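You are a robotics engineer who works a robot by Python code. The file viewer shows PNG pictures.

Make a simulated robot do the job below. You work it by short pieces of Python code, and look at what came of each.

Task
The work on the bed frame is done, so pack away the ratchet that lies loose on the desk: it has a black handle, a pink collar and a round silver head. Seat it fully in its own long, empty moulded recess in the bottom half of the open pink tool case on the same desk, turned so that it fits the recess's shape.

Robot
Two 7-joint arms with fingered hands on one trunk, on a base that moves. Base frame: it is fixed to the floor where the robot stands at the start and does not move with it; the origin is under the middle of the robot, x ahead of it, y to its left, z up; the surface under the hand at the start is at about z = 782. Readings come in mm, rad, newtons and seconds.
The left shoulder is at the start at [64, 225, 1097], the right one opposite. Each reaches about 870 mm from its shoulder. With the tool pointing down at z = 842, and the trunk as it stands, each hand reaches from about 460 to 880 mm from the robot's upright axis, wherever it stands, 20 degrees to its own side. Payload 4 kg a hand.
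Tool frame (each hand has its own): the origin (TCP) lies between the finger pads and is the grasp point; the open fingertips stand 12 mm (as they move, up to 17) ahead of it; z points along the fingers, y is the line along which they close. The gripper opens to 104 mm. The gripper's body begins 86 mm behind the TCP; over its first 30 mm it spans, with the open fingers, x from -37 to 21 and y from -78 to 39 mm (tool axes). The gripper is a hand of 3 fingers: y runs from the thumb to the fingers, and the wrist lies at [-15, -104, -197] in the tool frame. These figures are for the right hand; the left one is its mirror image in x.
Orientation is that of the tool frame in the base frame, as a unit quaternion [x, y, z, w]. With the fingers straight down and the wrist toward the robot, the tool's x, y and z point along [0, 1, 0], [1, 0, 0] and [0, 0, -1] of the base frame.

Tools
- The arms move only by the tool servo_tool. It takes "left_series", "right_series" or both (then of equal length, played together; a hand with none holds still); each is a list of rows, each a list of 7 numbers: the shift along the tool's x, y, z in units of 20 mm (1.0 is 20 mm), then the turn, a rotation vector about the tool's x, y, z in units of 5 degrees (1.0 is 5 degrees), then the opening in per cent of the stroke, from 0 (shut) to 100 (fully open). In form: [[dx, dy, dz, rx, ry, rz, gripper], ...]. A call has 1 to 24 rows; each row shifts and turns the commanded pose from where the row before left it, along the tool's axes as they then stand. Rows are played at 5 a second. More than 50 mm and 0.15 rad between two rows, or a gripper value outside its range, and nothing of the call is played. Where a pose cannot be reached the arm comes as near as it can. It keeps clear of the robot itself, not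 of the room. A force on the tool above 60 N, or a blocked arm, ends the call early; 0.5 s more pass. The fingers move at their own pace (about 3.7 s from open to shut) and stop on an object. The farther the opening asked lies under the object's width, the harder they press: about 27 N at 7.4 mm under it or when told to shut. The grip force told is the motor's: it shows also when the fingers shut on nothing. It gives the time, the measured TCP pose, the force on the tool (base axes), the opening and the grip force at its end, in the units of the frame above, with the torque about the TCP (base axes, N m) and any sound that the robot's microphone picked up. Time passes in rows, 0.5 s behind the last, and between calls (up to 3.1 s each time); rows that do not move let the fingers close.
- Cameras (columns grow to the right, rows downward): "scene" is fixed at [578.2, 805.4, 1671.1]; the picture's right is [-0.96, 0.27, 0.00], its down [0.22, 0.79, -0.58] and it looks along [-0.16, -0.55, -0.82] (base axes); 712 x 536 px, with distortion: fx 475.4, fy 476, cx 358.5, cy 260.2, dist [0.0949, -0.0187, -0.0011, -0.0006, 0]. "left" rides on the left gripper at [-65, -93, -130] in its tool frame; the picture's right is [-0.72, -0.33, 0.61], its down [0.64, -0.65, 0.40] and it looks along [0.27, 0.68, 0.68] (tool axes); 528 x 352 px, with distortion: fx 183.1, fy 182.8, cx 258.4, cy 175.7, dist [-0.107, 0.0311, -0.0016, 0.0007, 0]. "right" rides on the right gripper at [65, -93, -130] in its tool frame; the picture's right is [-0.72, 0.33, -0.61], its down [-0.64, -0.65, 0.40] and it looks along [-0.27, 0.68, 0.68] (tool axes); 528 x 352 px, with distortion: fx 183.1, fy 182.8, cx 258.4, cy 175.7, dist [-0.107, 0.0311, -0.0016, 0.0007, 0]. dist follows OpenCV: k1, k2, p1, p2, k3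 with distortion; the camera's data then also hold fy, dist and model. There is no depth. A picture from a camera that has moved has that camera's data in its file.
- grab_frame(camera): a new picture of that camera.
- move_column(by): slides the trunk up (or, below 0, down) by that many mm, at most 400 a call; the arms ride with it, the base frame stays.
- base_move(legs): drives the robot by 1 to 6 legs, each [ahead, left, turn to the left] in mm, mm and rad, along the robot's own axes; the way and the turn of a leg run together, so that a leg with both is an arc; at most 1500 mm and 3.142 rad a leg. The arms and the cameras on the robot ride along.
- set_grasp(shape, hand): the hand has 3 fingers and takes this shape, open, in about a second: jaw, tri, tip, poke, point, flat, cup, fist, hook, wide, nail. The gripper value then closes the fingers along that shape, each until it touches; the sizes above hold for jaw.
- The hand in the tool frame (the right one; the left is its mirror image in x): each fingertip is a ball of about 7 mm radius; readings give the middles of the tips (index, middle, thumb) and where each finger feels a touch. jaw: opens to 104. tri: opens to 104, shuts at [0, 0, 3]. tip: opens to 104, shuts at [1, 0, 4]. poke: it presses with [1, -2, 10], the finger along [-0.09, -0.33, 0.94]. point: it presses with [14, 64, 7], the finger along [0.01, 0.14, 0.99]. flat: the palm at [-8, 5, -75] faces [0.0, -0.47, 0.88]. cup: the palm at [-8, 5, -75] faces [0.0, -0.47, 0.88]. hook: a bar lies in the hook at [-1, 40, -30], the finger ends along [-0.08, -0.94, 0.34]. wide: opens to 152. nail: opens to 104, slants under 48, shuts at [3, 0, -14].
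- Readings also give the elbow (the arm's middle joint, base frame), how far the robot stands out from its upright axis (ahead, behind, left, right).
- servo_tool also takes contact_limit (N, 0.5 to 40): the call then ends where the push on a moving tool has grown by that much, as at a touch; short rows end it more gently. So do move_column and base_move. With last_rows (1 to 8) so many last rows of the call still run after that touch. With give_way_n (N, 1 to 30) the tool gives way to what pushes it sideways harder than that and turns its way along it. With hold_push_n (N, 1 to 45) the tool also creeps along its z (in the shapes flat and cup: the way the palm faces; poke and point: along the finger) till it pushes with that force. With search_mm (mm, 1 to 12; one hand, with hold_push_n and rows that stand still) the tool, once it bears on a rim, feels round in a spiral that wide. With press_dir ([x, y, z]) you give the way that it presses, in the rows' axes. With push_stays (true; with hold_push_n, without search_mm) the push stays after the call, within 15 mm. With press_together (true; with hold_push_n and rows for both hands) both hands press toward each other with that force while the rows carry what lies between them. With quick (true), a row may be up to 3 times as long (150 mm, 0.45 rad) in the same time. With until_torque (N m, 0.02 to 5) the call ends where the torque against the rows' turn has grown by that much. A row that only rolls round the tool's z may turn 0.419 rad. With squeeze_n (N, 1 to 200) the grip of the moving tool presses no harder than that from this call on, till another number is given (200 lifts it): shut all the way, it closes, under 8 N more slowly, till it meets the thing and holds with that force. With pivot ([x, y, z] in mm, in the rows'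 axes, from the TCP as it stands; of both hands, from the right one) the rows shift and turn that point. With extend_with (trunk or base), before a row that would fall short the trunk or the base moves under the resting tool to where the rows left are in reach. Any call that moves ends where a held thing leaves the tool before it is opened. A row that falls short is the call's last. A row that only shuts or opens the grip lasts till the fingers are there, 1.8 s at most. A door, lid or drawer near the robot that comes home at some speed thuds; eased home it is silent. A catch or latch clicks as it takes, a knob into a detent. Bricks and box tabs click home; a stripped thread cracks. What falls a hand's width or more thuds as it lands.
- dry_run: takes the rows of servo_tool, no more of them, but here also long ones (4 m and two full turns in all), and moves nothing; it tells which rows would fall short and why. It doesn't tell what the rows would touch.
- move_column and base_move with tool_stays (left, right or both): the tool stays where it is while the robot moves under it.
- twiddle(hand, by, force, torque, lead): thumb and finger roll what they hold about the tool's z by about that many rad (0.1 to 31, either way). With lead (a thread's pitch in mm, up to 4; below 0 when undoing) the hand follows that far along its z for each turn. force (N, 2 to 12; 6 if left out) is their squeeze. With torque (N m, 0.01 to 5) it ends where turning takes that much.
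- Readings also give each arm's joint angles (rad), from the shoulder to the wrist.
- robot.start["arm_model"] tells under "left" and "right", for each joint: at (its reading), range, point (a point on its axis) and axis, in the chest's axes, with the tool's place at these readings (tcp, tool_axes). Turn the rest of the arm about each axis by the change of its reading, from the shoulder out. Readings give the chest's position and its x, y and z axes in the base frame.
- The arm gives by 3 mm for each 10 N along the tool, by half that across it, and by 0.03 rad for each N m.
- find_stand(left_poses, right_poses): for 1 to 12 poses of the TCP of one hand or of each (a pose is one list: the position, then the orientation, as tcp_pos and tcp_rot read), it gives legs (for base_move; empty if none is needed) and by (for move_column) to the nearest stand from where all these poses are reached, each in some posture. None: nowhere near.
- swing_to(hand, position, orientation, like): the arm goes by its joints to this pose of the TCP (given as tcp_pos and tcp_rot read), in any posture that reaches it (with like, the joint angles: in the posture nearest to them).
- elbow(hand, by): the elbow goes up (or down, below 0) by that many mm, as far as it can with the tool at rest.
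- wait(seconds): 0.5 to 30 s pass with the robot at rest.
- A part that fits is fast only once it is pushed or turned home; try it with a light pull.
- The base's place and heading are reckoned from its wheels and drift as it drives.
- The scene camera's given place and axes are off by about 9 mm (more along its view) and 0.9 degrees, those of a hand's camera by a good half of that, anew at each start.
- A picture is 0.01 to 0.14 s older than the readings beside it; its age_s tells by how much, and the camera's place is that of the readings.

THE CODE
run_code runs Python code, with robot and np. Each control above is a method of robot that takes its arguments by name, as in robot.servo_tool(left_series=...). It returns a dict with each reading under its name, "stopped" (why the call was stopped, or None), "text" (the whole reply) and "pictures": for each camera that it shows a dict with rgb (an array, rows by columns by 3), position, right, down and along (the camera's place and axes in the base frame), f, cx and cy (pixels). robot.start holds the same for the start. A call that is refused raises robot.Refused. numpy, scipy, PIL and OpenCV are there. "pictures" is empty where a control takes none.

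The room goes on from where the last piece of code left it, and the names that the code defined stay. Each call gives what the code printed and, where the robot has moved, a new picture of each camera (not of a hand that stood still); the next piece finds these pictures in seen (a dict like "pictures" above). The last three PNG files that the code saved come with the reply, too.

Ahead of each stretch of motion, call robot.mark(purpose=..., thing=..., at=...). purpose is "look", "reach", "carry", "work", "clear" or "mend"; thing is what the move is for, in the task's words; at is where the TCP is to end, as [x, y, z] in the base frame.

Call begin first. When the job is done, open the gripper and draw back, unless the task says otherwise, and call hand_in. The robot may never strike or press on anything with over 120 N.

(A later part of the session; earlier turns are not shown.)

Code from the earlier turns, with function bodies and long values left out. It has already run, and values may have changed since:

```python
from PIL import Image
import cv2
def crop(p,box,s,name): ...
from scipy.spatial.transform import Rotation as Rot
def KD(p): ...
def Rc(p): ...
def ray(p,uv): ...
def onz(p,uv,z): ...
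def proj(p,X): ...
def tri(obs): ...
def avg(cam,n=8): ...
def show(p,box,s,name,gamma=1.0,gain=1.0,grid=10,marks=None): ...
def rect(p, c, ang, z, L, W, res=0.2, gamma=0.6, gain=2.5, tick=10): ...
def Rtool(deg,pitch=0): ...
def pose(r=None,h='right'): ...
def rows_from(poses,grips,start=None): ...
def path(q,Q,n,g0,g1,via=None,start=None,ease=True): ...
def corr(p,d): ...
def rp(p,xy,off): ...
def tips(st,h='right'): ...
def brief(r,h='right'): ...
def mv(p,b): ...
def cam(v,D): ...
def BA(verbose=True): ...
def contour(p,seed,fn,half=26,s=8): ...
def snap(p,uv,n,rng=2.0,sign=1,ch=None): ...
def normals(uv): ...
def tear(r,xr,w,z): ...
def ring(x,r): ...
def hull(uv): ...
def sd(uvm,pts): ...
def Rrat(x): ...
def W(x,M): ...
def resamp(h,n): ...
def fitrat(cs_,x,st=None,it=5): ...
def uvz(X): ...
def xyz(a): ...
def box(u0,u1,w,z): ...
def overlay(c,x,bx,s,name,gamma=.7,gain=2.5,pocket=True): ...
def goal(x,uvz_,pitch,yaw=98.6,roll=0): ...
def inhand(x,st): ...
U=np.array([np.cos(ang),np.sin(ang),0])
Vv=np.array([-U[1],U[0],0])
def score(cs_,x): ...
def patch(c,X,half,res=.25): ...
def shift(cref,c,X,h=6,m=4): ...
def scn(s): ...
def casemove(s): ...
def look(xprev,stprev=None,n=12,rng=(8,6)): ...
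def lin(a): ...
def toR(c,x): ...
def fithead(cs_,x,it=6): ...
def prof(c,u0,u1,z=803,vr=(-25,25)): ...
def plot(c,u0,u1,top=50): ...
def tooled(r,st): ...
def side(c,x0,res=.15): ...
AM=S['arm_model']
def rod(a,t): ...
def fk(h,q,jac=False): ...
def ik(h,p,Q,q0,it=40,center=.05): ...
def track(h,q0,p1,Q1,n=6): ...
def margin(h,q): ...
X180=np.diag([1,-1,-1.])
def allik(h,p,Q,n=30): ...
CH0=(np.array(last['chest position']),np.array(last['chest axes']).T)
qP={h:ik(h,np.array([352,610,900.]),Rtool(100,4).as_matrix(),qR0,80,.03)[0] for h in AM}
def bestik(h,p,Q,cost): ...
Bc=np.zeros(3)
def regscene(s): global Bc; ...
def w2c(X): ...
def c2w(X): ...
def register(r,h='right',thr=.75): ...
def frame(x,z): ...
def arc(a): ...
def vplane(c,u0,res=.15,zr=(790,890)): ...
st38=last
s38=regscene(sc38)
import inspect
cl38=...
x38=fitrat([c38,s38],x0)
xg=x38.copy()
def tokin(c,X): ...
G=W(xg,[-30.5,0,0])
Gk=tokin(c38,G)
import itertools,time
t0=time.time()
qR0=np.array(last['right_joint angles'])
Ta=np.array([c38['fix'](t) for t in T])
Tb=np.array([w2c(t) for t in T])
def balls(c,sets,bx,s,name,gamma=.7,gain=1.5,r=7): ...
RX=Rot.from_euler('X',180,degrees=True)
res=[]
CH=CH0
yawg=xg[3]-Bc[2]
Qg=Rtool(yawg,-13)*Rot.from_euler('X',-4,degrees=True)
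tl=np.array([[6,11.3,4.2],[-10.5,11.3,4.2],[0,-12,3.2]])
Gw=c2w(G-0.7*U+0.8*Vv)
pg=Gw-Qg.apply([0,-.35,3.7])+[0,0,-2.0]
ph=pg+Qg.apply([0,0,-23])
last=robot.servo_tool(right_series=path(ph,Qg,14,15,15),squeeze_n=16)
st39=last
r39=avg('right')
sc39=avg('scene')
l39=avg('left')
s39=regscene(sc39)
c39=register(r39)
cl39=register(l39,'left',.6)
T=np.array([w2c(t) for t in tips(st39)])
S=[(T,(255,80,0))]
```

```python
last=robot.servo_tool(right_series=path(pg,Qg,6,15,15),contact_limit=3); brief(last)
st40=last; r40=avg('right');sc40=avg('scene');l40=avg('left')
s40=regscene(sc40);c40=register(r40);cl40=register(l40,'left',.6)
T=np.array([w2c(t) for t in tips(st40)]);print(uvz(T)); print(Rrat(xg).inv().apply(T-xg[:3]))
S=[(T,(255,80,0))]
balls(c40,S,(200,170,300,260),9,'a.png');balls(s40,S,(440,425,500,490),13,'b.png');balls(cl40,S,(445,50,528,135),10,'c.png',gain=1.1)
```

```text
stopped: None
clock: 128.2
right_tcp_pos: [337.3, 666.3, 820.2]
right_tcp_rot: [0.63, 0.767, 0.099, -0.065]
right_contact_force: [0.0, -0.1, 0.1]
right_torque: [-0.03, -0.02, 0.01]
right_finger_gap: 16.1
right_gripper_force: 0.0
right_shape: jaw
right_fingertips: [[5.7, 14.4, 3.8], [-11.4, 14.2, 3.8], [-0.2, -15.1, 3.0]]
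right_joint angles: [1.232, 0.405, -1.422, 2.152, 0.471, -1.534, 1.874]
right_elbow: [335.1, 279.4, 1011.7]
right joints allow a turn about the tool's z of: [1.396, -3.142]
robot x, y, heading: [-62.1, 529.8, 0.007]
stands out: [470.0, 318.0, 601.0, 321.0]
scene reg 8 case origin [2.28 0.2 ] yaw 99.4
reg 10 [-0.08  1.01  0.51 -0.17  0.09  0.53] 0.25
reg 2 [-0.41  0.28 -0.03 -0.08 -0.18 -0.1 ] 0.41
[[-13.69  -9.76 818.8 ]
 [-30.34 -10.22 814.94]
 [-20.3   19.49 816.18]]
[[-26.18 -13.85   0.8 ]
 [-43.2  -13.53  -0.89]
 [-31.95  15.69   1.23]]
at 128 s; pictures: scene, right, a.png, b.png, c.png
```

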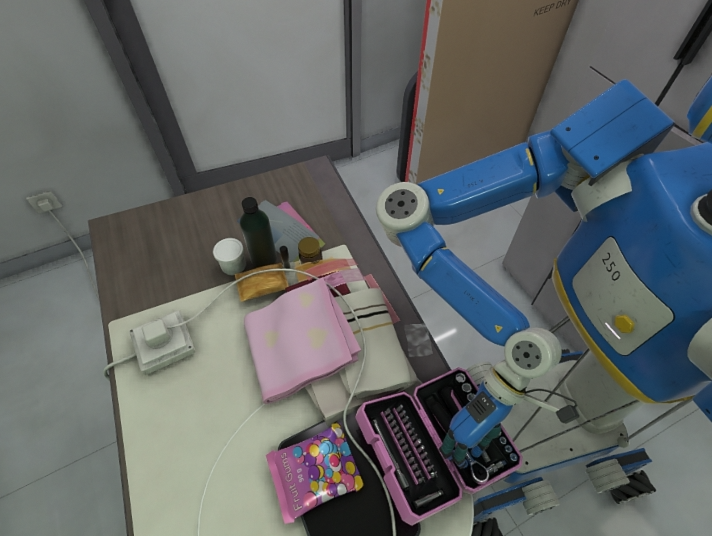

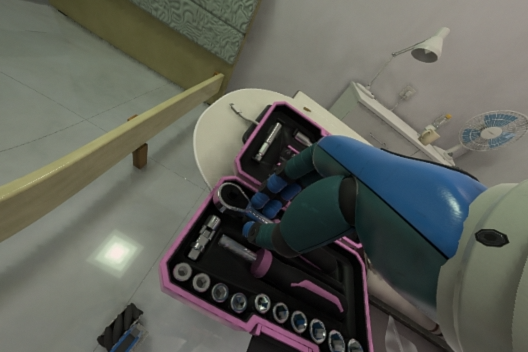

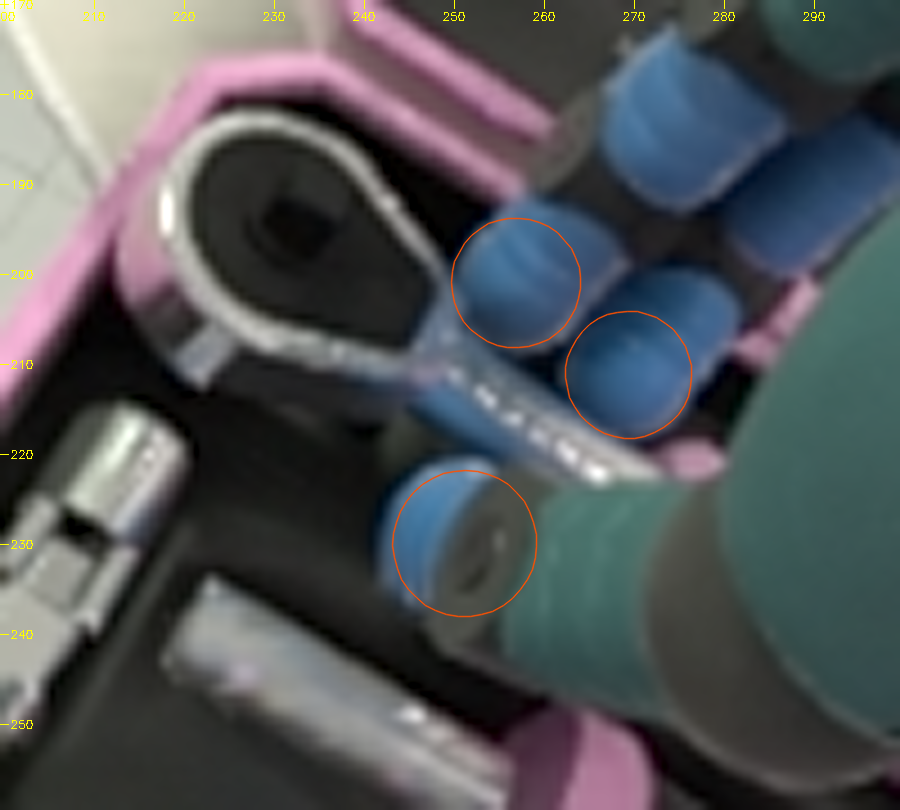

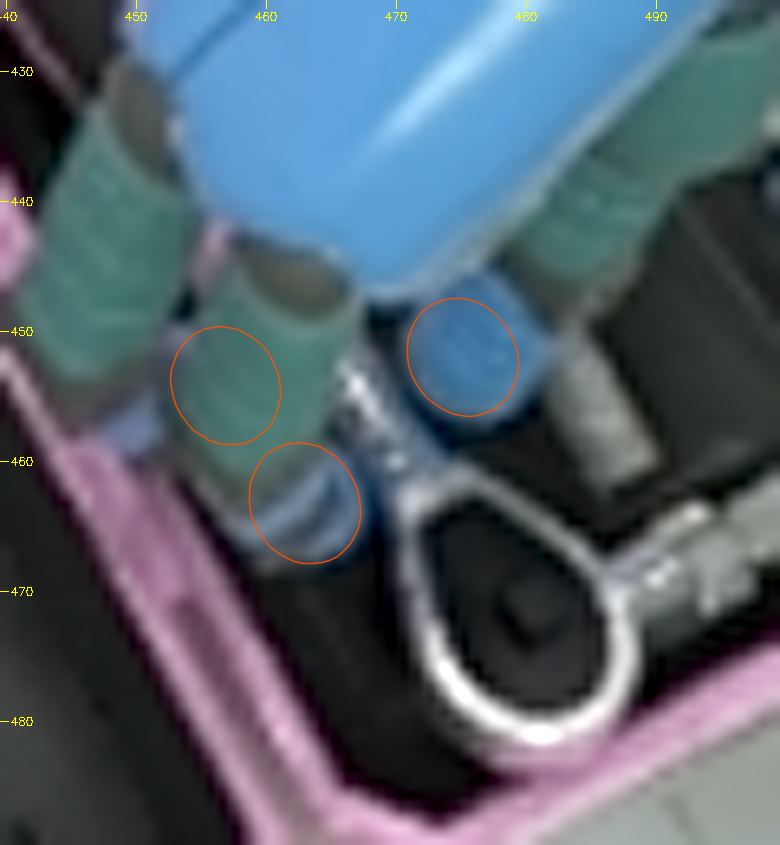

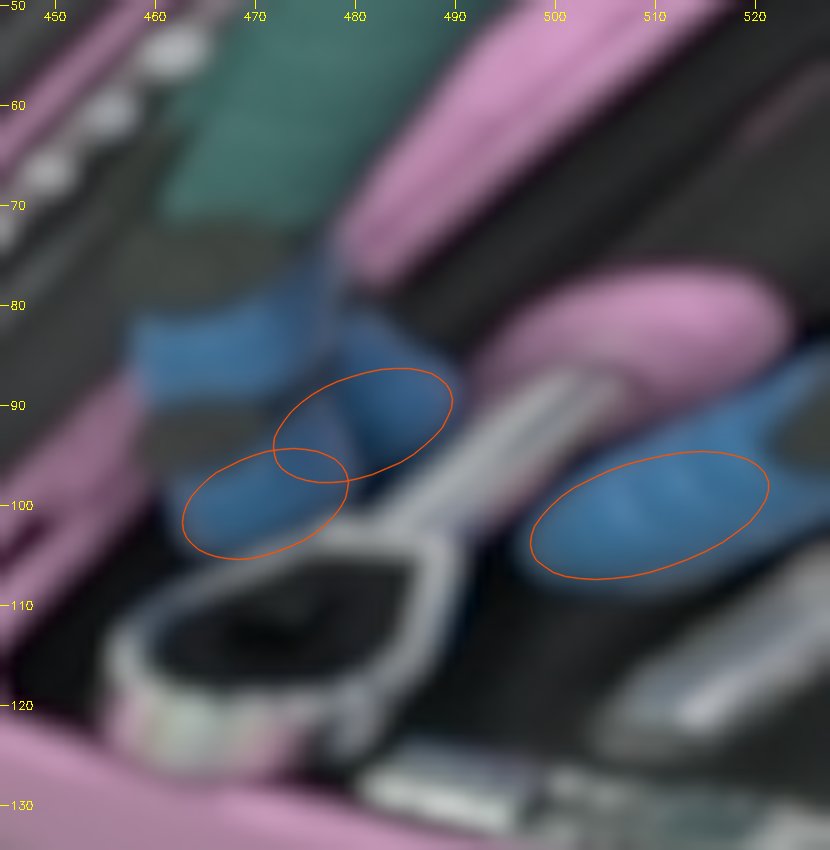

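```python
p,R=pose()
last=robot.servo_tool(right_series=path(p+Rrat(xg).apply([1.2,0,-2.6]),R,2,15,15),contact_limit=3); print(last['stopped'],last['right_contact_force'])
T=np.array([w2c(t) for t in tips(last)]);Tr=Rrat(xg).inv().apply(T-xg[:3]);print(uvz(T)); print(Tr)
if Tr[:,2].mean()<-1.2 and last['stopped'] is None:
    last=robot.servo_tool(right_series=[[0,0,0,0,0,0,g] for g in (11,7,0,0)],squeeze_n=17); brief(last)
st41=last; r41=avg('right');sc41=avg('scene');l41=avg('left')
s41=regscene(sc41);c41=register(r41);cl41=register(l41,'left',.6)
x41=fithead([c41,s41],xg)
T=np.array([w2c(t) for t in tips(st41)]);print(uvz(T)); print(Rrat(x41).inv().apply(T-x41[:3]))
S=[(T,(255,80,0))]
balls(c41,S,(200,170,300,260),9,'a.png');balls(s41,S,(440,425,500,490),13,'b.png');balls(cl41,S,(445,50,528,135),10,'c.png',gain=1.1)
```

```text
None [-0.7, -0.5, 1.1]
[[-11.75  -9.67 815.6 ]
 [-27.9  -10.05 812.68]
 [-18.36  19.57 812.98]]
[[-24.66 -13.57  -2.61]
 [-41.06 -13.26  -3.43]
 [-30.43  15.97  -2.17]]
stopped: None
clock: 130.4
right_tcp_pos: [337.3, 668.4, 817.1]
right_tcp_rot: [0.63, 0.767, 0.099, -0.065]
right_contact_force: [0.2, 0.8, 2.0]
right_mean force: [-0.05, -0.1, 1.24]
right_torque: [0.04, 0.01, 0.04]
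right_finger_gap: 9.9
right_gripper_force: 17.0
right_shape: jaw
right_fingertips: [[5.5, 10.0, 2.6], [-12.0, 11.7, 3.5], [-0.4, -9.0, 1.7]]
right_touch: [[4.5, 6.7, 3.2], [-12.3, 6.5, 2.1], [0.6, -4.6, 2.4]]
right_joint angles: [1.229, 0.398, -1.426, 2.14, 0.466, -1.531, 1.874]
right_elbow: [333.1, 282.2, 1012.5]
right joints allow a turn about the tool's z of: [1.396, -3.142]
robot x, y, heading: [-62.1, 529.8, 0.007]
stands out: [470.0, 318.0, 601.0, 319.0]
scene reg 8 case origin [2.31 0.24] yaw 99.4
reg 9 [ 0.42  0.35  0.32 -0.07 -0.    0.19] 0.13
reg 2 [-0.36  0.27 -0.04 -0.1  -0.17 -0.1 ] 0.32
head [ 11.6    4.53 820.43] [100.34  -7.84   7.15] [45, 42]
[[-12.22  -5.68 816.51]
 [-29.01  -8.11 811.82]
 [-18.61  13.1  814.73]]
[[-24.39  -9.57   0.6 ]
 [-41.73 -11.82  -1.48]
 [-30.47   9.1   -2.72]]
at 130 s; pictures: scene, right, a.png, b.png, c.png
```

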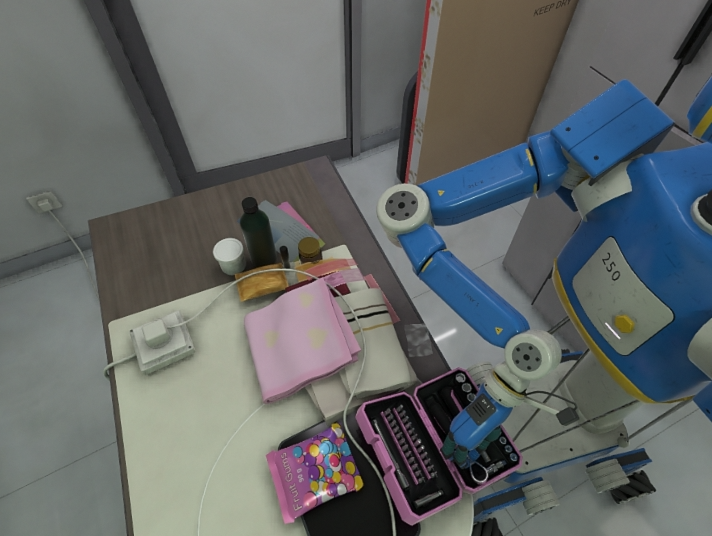

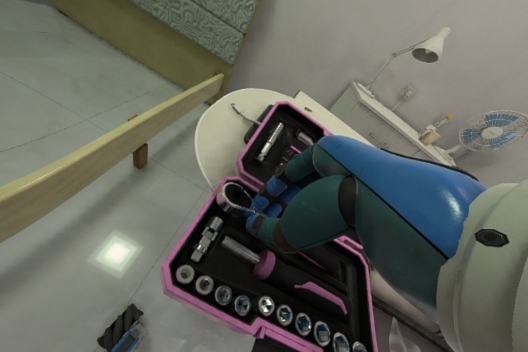

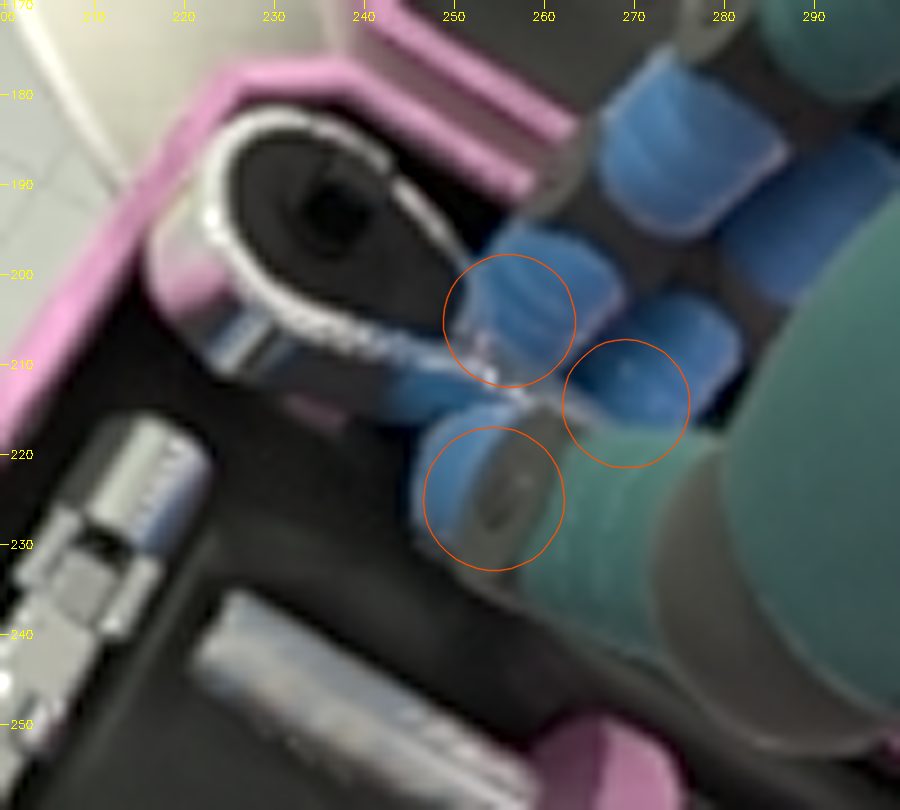

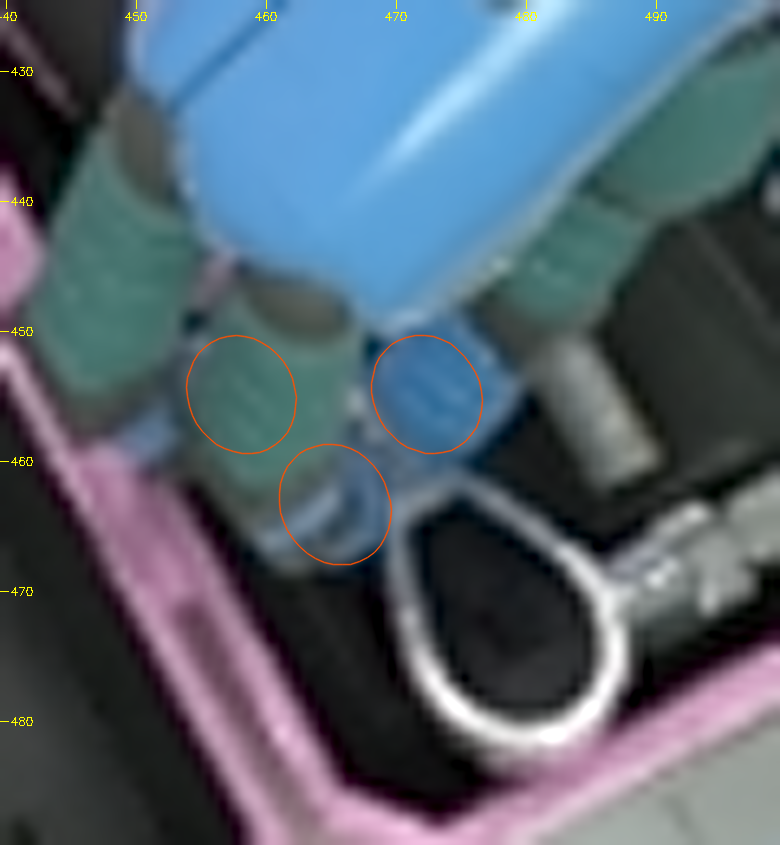

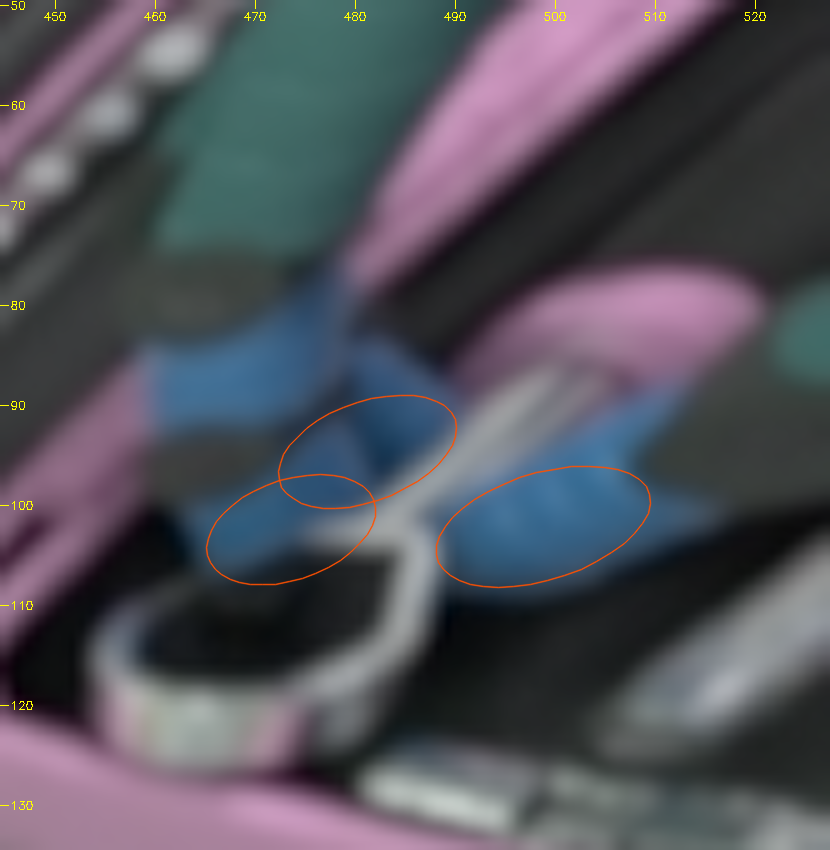

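```python
p,R=pose()
robot.mark(purpose='mend',thing='ratchet',at=[420,560,1000])
last=robot.servo_tool(right_series=path(p+[0,0,16],R,6,0,0)); brief(last)
st42=last; r42=avg('right');sc42=avg('scene');l42=avg('left')
s42=regscene(sc42);c42=register(r42);cl42=register(l42,'left',.6)
x42=fithead([c42,s42],x41+[0,0,16,0,0,0])
T=np.array([w2c(t) for t in tips(st42)]);print(uvz(T)); print(Rrat(x42).inv().apply(T-x42[:3]))
overlay(c42,x42,np.array([200,160,380,300]),6,'a.png');balls(s42,[],(440,415,500,490),11,'b.png');overlay(cl42,x42,np.array([445,30,528,135]),8,'c.png',gain=1.1)
```

```text
stopped: None
clock: 132.1
right_tcp_pos: [338.0, 668.7, 831.4]
right_tcp_rot: [0.63, 0.767, 0.099, -0.066]
right_contact_force: [0.7, -0.4, -1.3]
right_torque: [0.04, 0.04, 0.01]
right_finger_gap: 8.1
right_gripper_force: 16.6
right_shape: jaw
right_fingertips: [[5.2, 9.5, 4.5], [-11.3, 9.5, 3.4], [-0.4, -9.0, 1.7]]
right_touch: [[4.7, 6.0, 2.5], [-10.9, 4.7, 2.9], [1.7, -3.6, 1.9]]
right_joint angles: [1.244, 0.403, -1.393, 2.161, 0.499, -1.555, 1.866]
right_elbow: [336.0, 277.8, 1013.8]
right joints allow a turn about the tool's z of: [1.222, -2.967]
robot x, y, heading: [-62.1, 529.8, 0.007]
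stands out: [472.0, 318.0, 601.0, 319.0]
scene reg 8 case origin [2.55 0.3 ] yaw 99.35
reg 9 [ 0.66  1.33  0.6  -0.12  0.02  0.18] 0.15
reg 2 [-0.37  0.23 -0.04 -0.09 -0.17 -0.11] 0.32
head [ 10.43   4.9  837.98] [100.93 -15.71  10.58] [39, 26]
[[-12.13  -6.12 828.86]
 [-28.45  -6.7  826.19]
 [-18.68  12.28 829.04]]
[[-24.57 -10.48  -0.65]
 [-41.   -10.11   1.17]
 [-30.16   8.16  -2.34]]
at 132 s; pictures: scene, right, a.png, b.png, c.png
```

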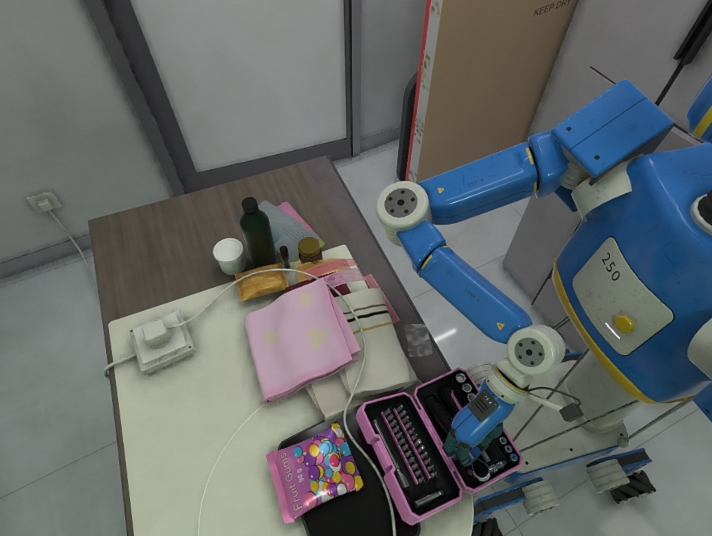

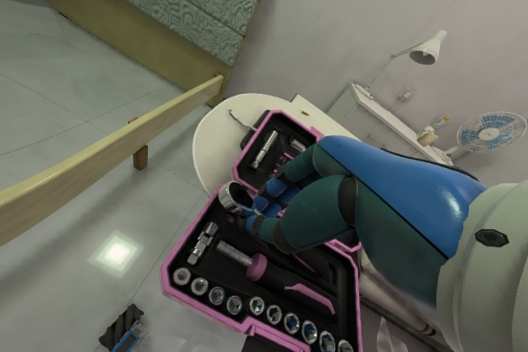

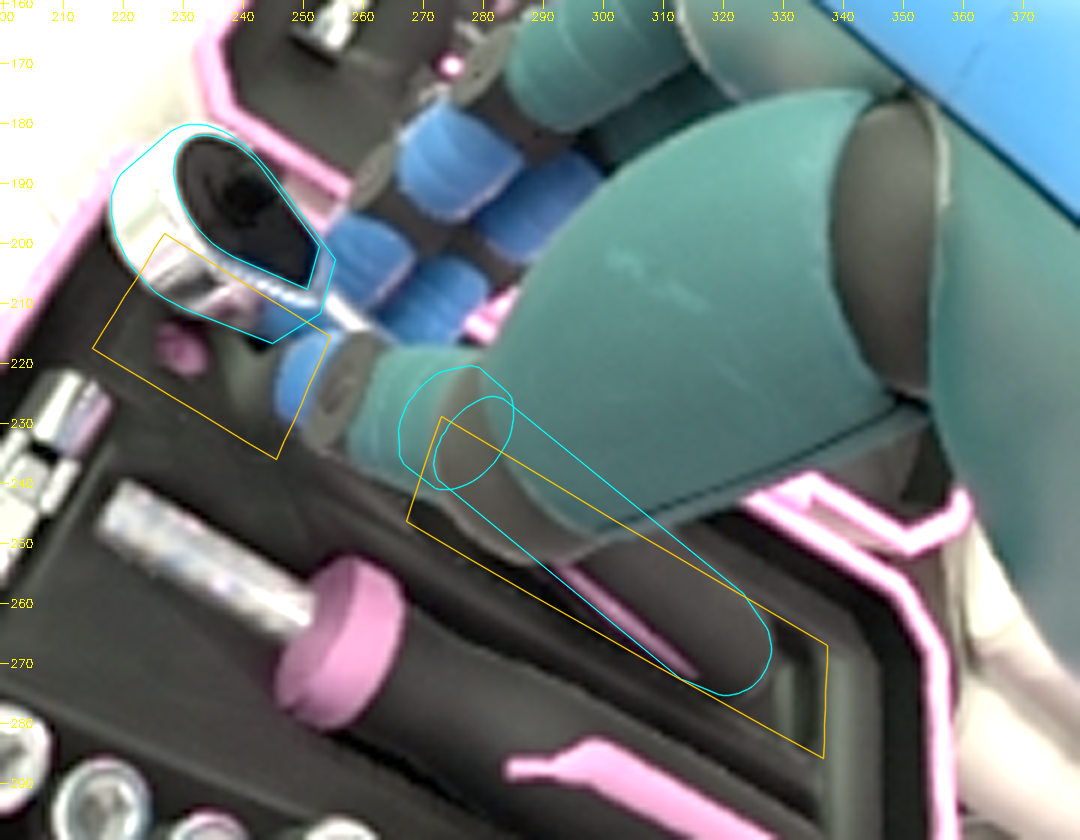

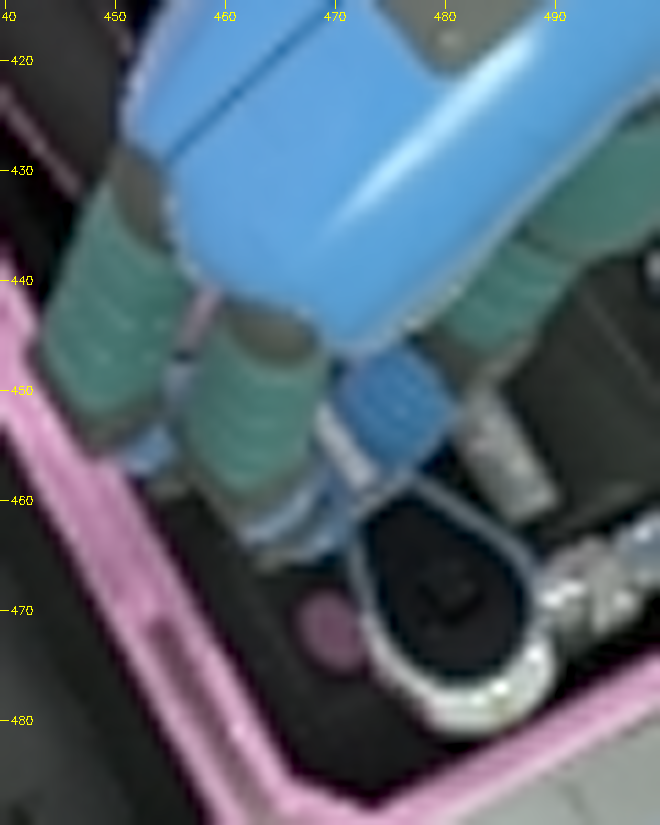

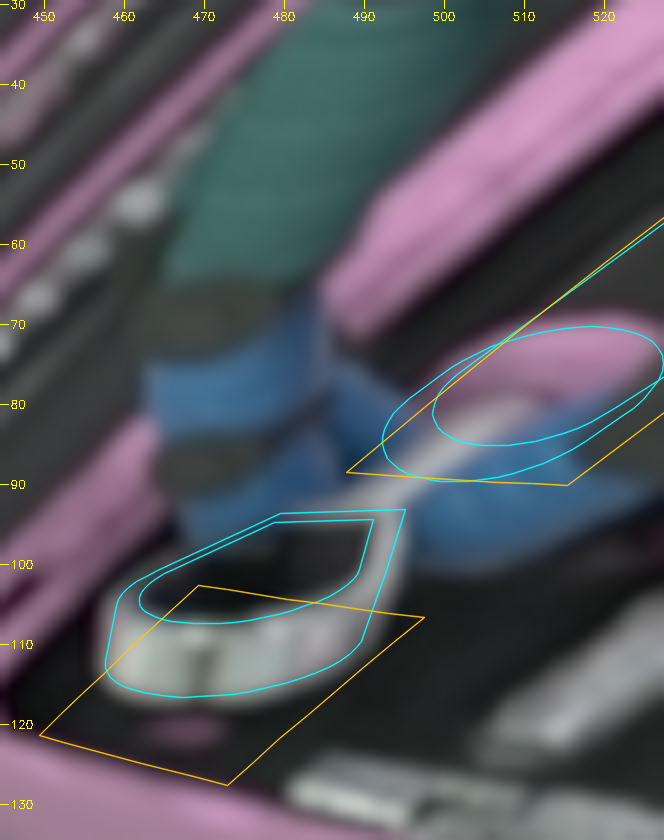

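```python
p42,R42=pose(st42)
xa=x42.copy(); xa[4]=-15.0
ct=c2w(W(xa,[-128.5,0,0])); print(uvz(W(xa,[-128.5,0,0])))
ya=np.radians(xa[3]-Bc[2]); hd=np.array([np.cos(ya),np.sin(ya),0]); ax=np.cross(hd,[0,0,1.])
def arc(th,dyaw,lift=0):
    d=np.radians(th-15.0); dR=Rot.from_rotvec([0,0,np.radians(dyaw)])*Rot.from_rotvec(ax*d)
    return ct-hd*9*d+dR.apply(p42-ct)+[0,0,lift], dR*R42
CH=CH0
for dy in (0,15,30):
    q=np.array(st42['right_joint angles']);print('dy',dy)
    ps=[]
    for t in np.linspace(0,1,21)[1:]:
        s=(1-np.cos(np.pi*t))/2
        ps.append(arc(15+63*s,dy*s*s))
    for i,(a,A) in enumerate(ps):
        q,e=ik('right',a,A.as_matrix(),q,20,0.0)
        if i%3==1: print(a.round(),q,round(e,3),fk('right',q)[2][3].round(),fk('right',q)[2][5].round())
    print(robot.dry_run(right_series=rows_from(ps,[0]*20))['text'])
print(proj(scn(sc42),[[400,550,1040],[400,550,940],[360,590,1050],[450,540,1040]]))
```

```text
[-113.6     0.29  804.72]
dy 0
[338. 668. 834.] [ 1.24  0.41 -1.38  2.15  0.5  -1.53  1.87] 0.0 [ 332.  276. 1015.] [ 235.  583. 1013.]
[339. 662. 846.] [ 1.18  0.5  -1.35  2.22  0.46 -1.42  1.9 ] 0.0 [ 324.  244. 1008.] [ 241.  554. 1016.]
[342. 649. 865.] [ 1.06  0.64 -1.28  2.3   0.39 -1.22  1.96] 0.0 [301. 190. 993.] [ 250.  507. 1012.]
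[346. 629. 883.] [ 0.89  0.8  -1.2   2.36  0.3  -0.93  2.03] 0.0 [260. 134. 974.] [261. 455. 994.]
[350. 608. 895.] [ 0.71  0.9  -1.1   2.35  0.22 -0.64  2.12] 0.0 [213.  95. 955.] [270. 412. 967.]
[354. 591. 900.] [ 0.56  0.94 -1.01  2.32  0.16 -0.42  2.18] 0.0 [177.  80. 937.] [275. 386. 942.]
[355. 585. 902.] [ 0.5   0.94 -0.98  2.3   0.14 -0.35  2.2 ] 0.0 [164.  76. 929.] [277. 377. 932.]
every row is in reach
right fingertips at the last pose, as now bent (base frame): [[363.0, 590.0, 907.0], [364.0, 586.0, 891.0], [345.0, 584.0, 902.0]]
dy 15
[338. 668. 834.] [ 1.24  0.41 -1.38  2.15  0.5  -1.53  1.87] 0.0 [ 332.  276. 1015.] [ 235.  583. 1013.]
[339. 662. 846.] [ 1.18  0.5  -1.35  2.22  0.46 -1.42  1.9 ] 0.0 [ 324.  243. 1008.] [ 241.  553. 1016.]
[340. 648. 865.] [ 1.06  0.66 -1.28  2.31  0.4  -1.19  1.93] 0.0 [300. 186. 995.] [ 252.  504. 1012.]
[341. 628. 883.] [ 0.91  0.84 -1.2   2.34  0.38 -0.82  1.95] 0.0 [260. 126. 985.] [271. 447. 994.]
[344. 606. 895.] [ 0.81  0.97 -1.16  2.29  0.44 -0.42  1.95] 0.0 [225.  87. 987.] [297. 399. 967.]
[348. 589. 900.] [ 0.81  1.04 -1.22  2.2   0.53 -0.1   1.95] 0.0 [ 216.   72. 1000.] [319. 371. 942.]
[350. 583. 902.] [ 0.84  1.06 -1.26  2.16  0.55  0.02  1.96] 0.0 [ 217.   70. 1008.] [328. 363. 932.]
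every row is in reach
right fingertips at the last pose, as now bent (base frame): [[357.0, 591.0, 907.0], [358.0, 587.0, 891.0], [340.0, 580.0, 902.0]]
dy 30
[338. 668. 834.] [ 1.24  0.41 -1.38  2.15  0.5  -1.53  1.87] 0.0 [ 332.  276. 1015.] [ 235.  583. 1013.]
[338. 662. 846.] [ 1.18  0.5  -1.35  2.22  0.46 -1.41  1.89] 0.0 [ 324.  242. 1008.] [ 241.  553. 1016.]
[337. 648. 865.] [ 1.06  0.67 -1.28  2.31  0.42 -1.15  1.91] 0.0 [300. 183. 997.] [ 255.  501. 1012.]
[336. 626. 883.] [ 0.94  0.87 -1.22  2.32  0.48 -0.71  1.87] 0.0 [261. 119. 998.] [282. 440. 994.]
[338. 603. 895.] [ 1.02  1.03 -1.35  2.21  0.73 -0.18  1.74] 0.0 [ 248.   88. 1038.] [325. 391. 967.]
[343. 586. 900.] [ 1.33  1.04 -1.76  2.05  0.81  0.32  1.81] 0.0 [ 275.  106. 1105.] [365. 368. 942.]
[346. 580. 902.] [ 1.39  1.01 -1.84  1.98  0.76  0.47  1.91] 0.0 [ 283.  116. 1114.] [382. 362. 932.]
every row is in reach
right fingertips at the last pose, as now bent (base frame): [[350.0, 589.0, 907.0], [353.0, 587.0, 891.0], [337.0, 575.0, 902.0]]
[[423.02 346.57]
 [416.16 373.21]
 [460.91 361.93]
 [388.14 349.06]]
at 132 s; pictures: scene
```

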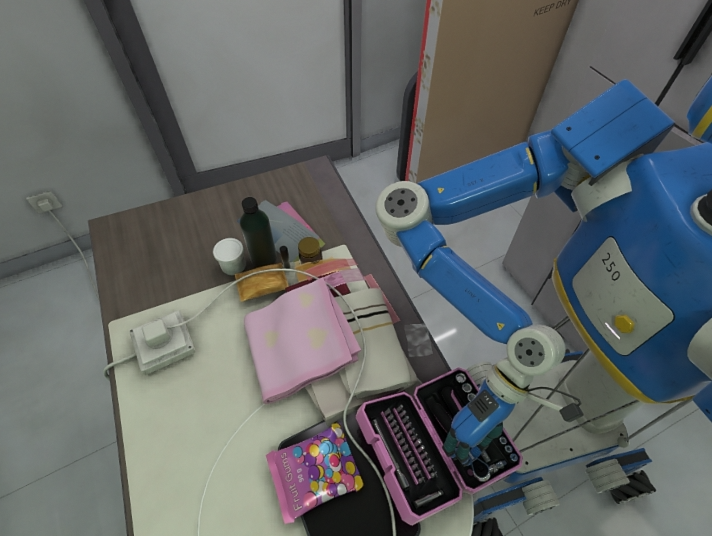

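```python
ps=[]
for t in np.linspace(0,1,25)[1:]:
    s=(1-np.cos(np.pi*t))/2
    ps.append(arc(15+69*s,0,6*s**4))
last=robot.servo_tool(right_series=rows_from(ps,[0]*24)); brief(last)
st43=last; r43=avg('right');sc43=avg('scene');l43=avg('left')
show(r43,(160,120,420,330),4,'a.png',.7,1.5);show(sc43,(400,350,530,500),6,'b.png',.7,1.5)
```

```text
stopped: None
clock: 137.3
right_tcp_pos: [355.3, 572.6, 909.0]
right_tcp_rot: [0.493, 0.571, 0.435, -0.491]
right_contact_force: [0.2, -0.4, -1.1]
right_torque: [0.01, 0.01, 0.04]
right_finger_gap: 7.3
right_gripper_force: 16.7
right_shape: jaw
right_fingertips: [[4.9, 8.9, 3.5], [-11.6, 9.6, 3.3], [-0.2, -10.3, 1.9]]
right_touch: [[5.3, 5.2, 3.2], [-10.4, 4.9, 2.8], [0.3, -4.8, 2.0]]
right_joint angles: [0.408, 0.948, -0.909, 2.29, 0.126, -0.229, 2.234]
right_elbow: [141.1, 66.2, 920.8]
right joints allow a turn about the tool's z of: [3.142, -6.283]
robot x, y, heading: [-62.1, 529.8, 0.007]
stands out: [473.0, 318.0, 600.0, 534.0]
at 137 s; pictures: scene, right, a.png, b.png
```

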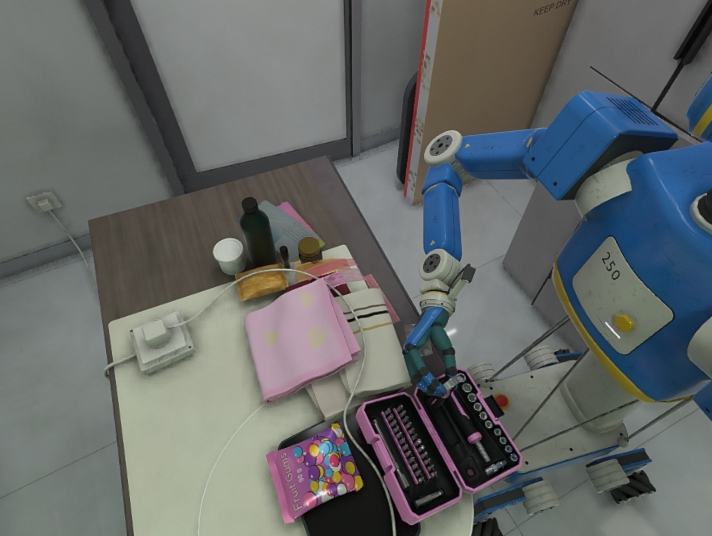

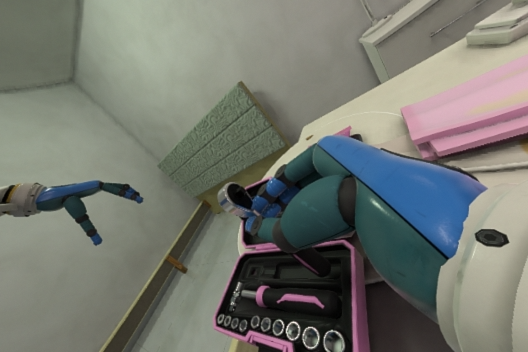

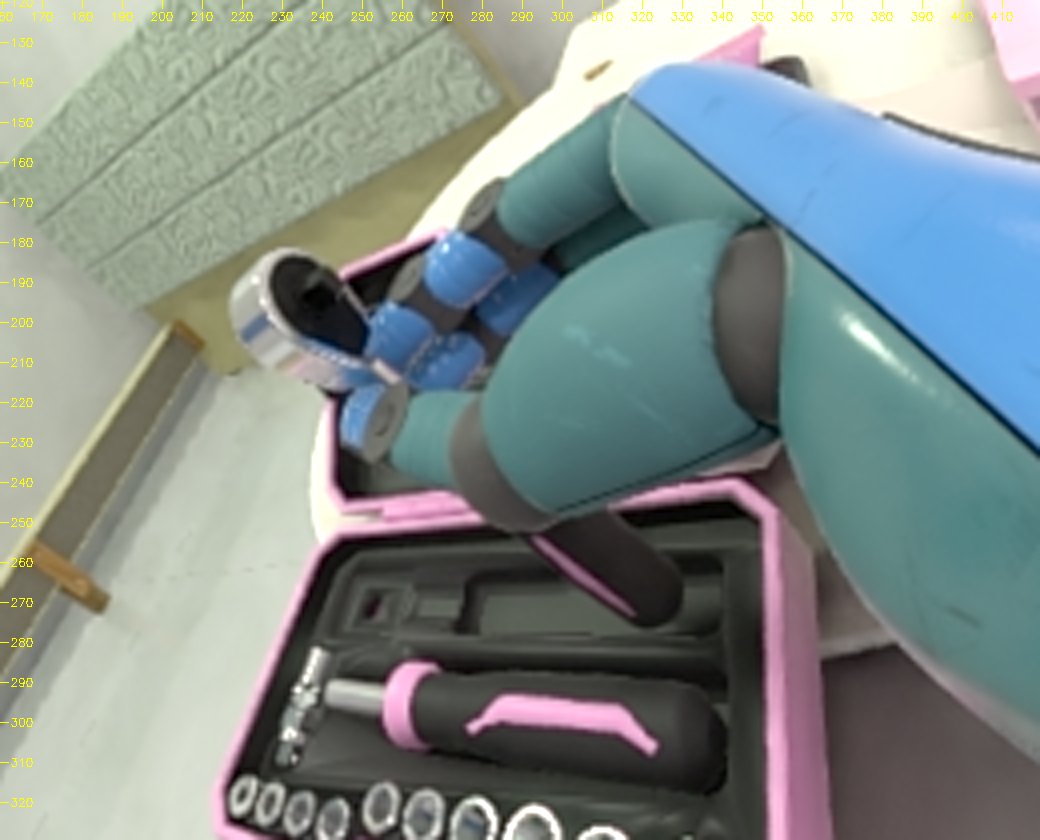

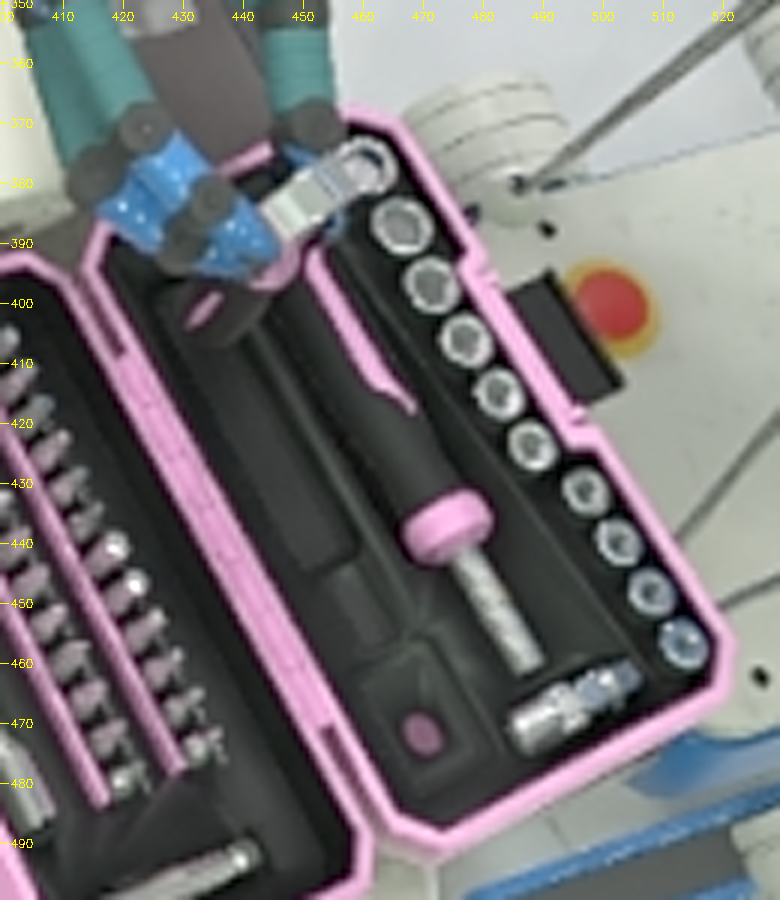

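```python
r43=avg('right',30);sc43=avg('scene',30);l43=avg('left',30)
s43=regscene(sc43);c43=register(r43);cl43=register(l43,'left',.6)
show(r43,(225,240,355,300),9,'a.png',.8,3.0)
cen=xyz([-55,0,803])
ims=[rect(c,cen,np.radians(98.8),803,190,60,res=.16,gamma=.8,gain=3.2) for c in (s43,c43,cl43)]
Image.fromarray(np.vstack(ims)).save('b.png')
show(l43,(400,0,528,160),6,'c.png',.7,1.3)
```

```text
scene reg 13 case origin [2.21 0.32] yaw 99.24
reg 11 [-1.93  1.44  1.4   0.12  0.3   0.26] 0.31
reg 2 [-0.4   0.24 -0.01 -0.1  -0.19 -0.11] 0.32
at 137 s; pictures: a.png, b.png, c.png
```

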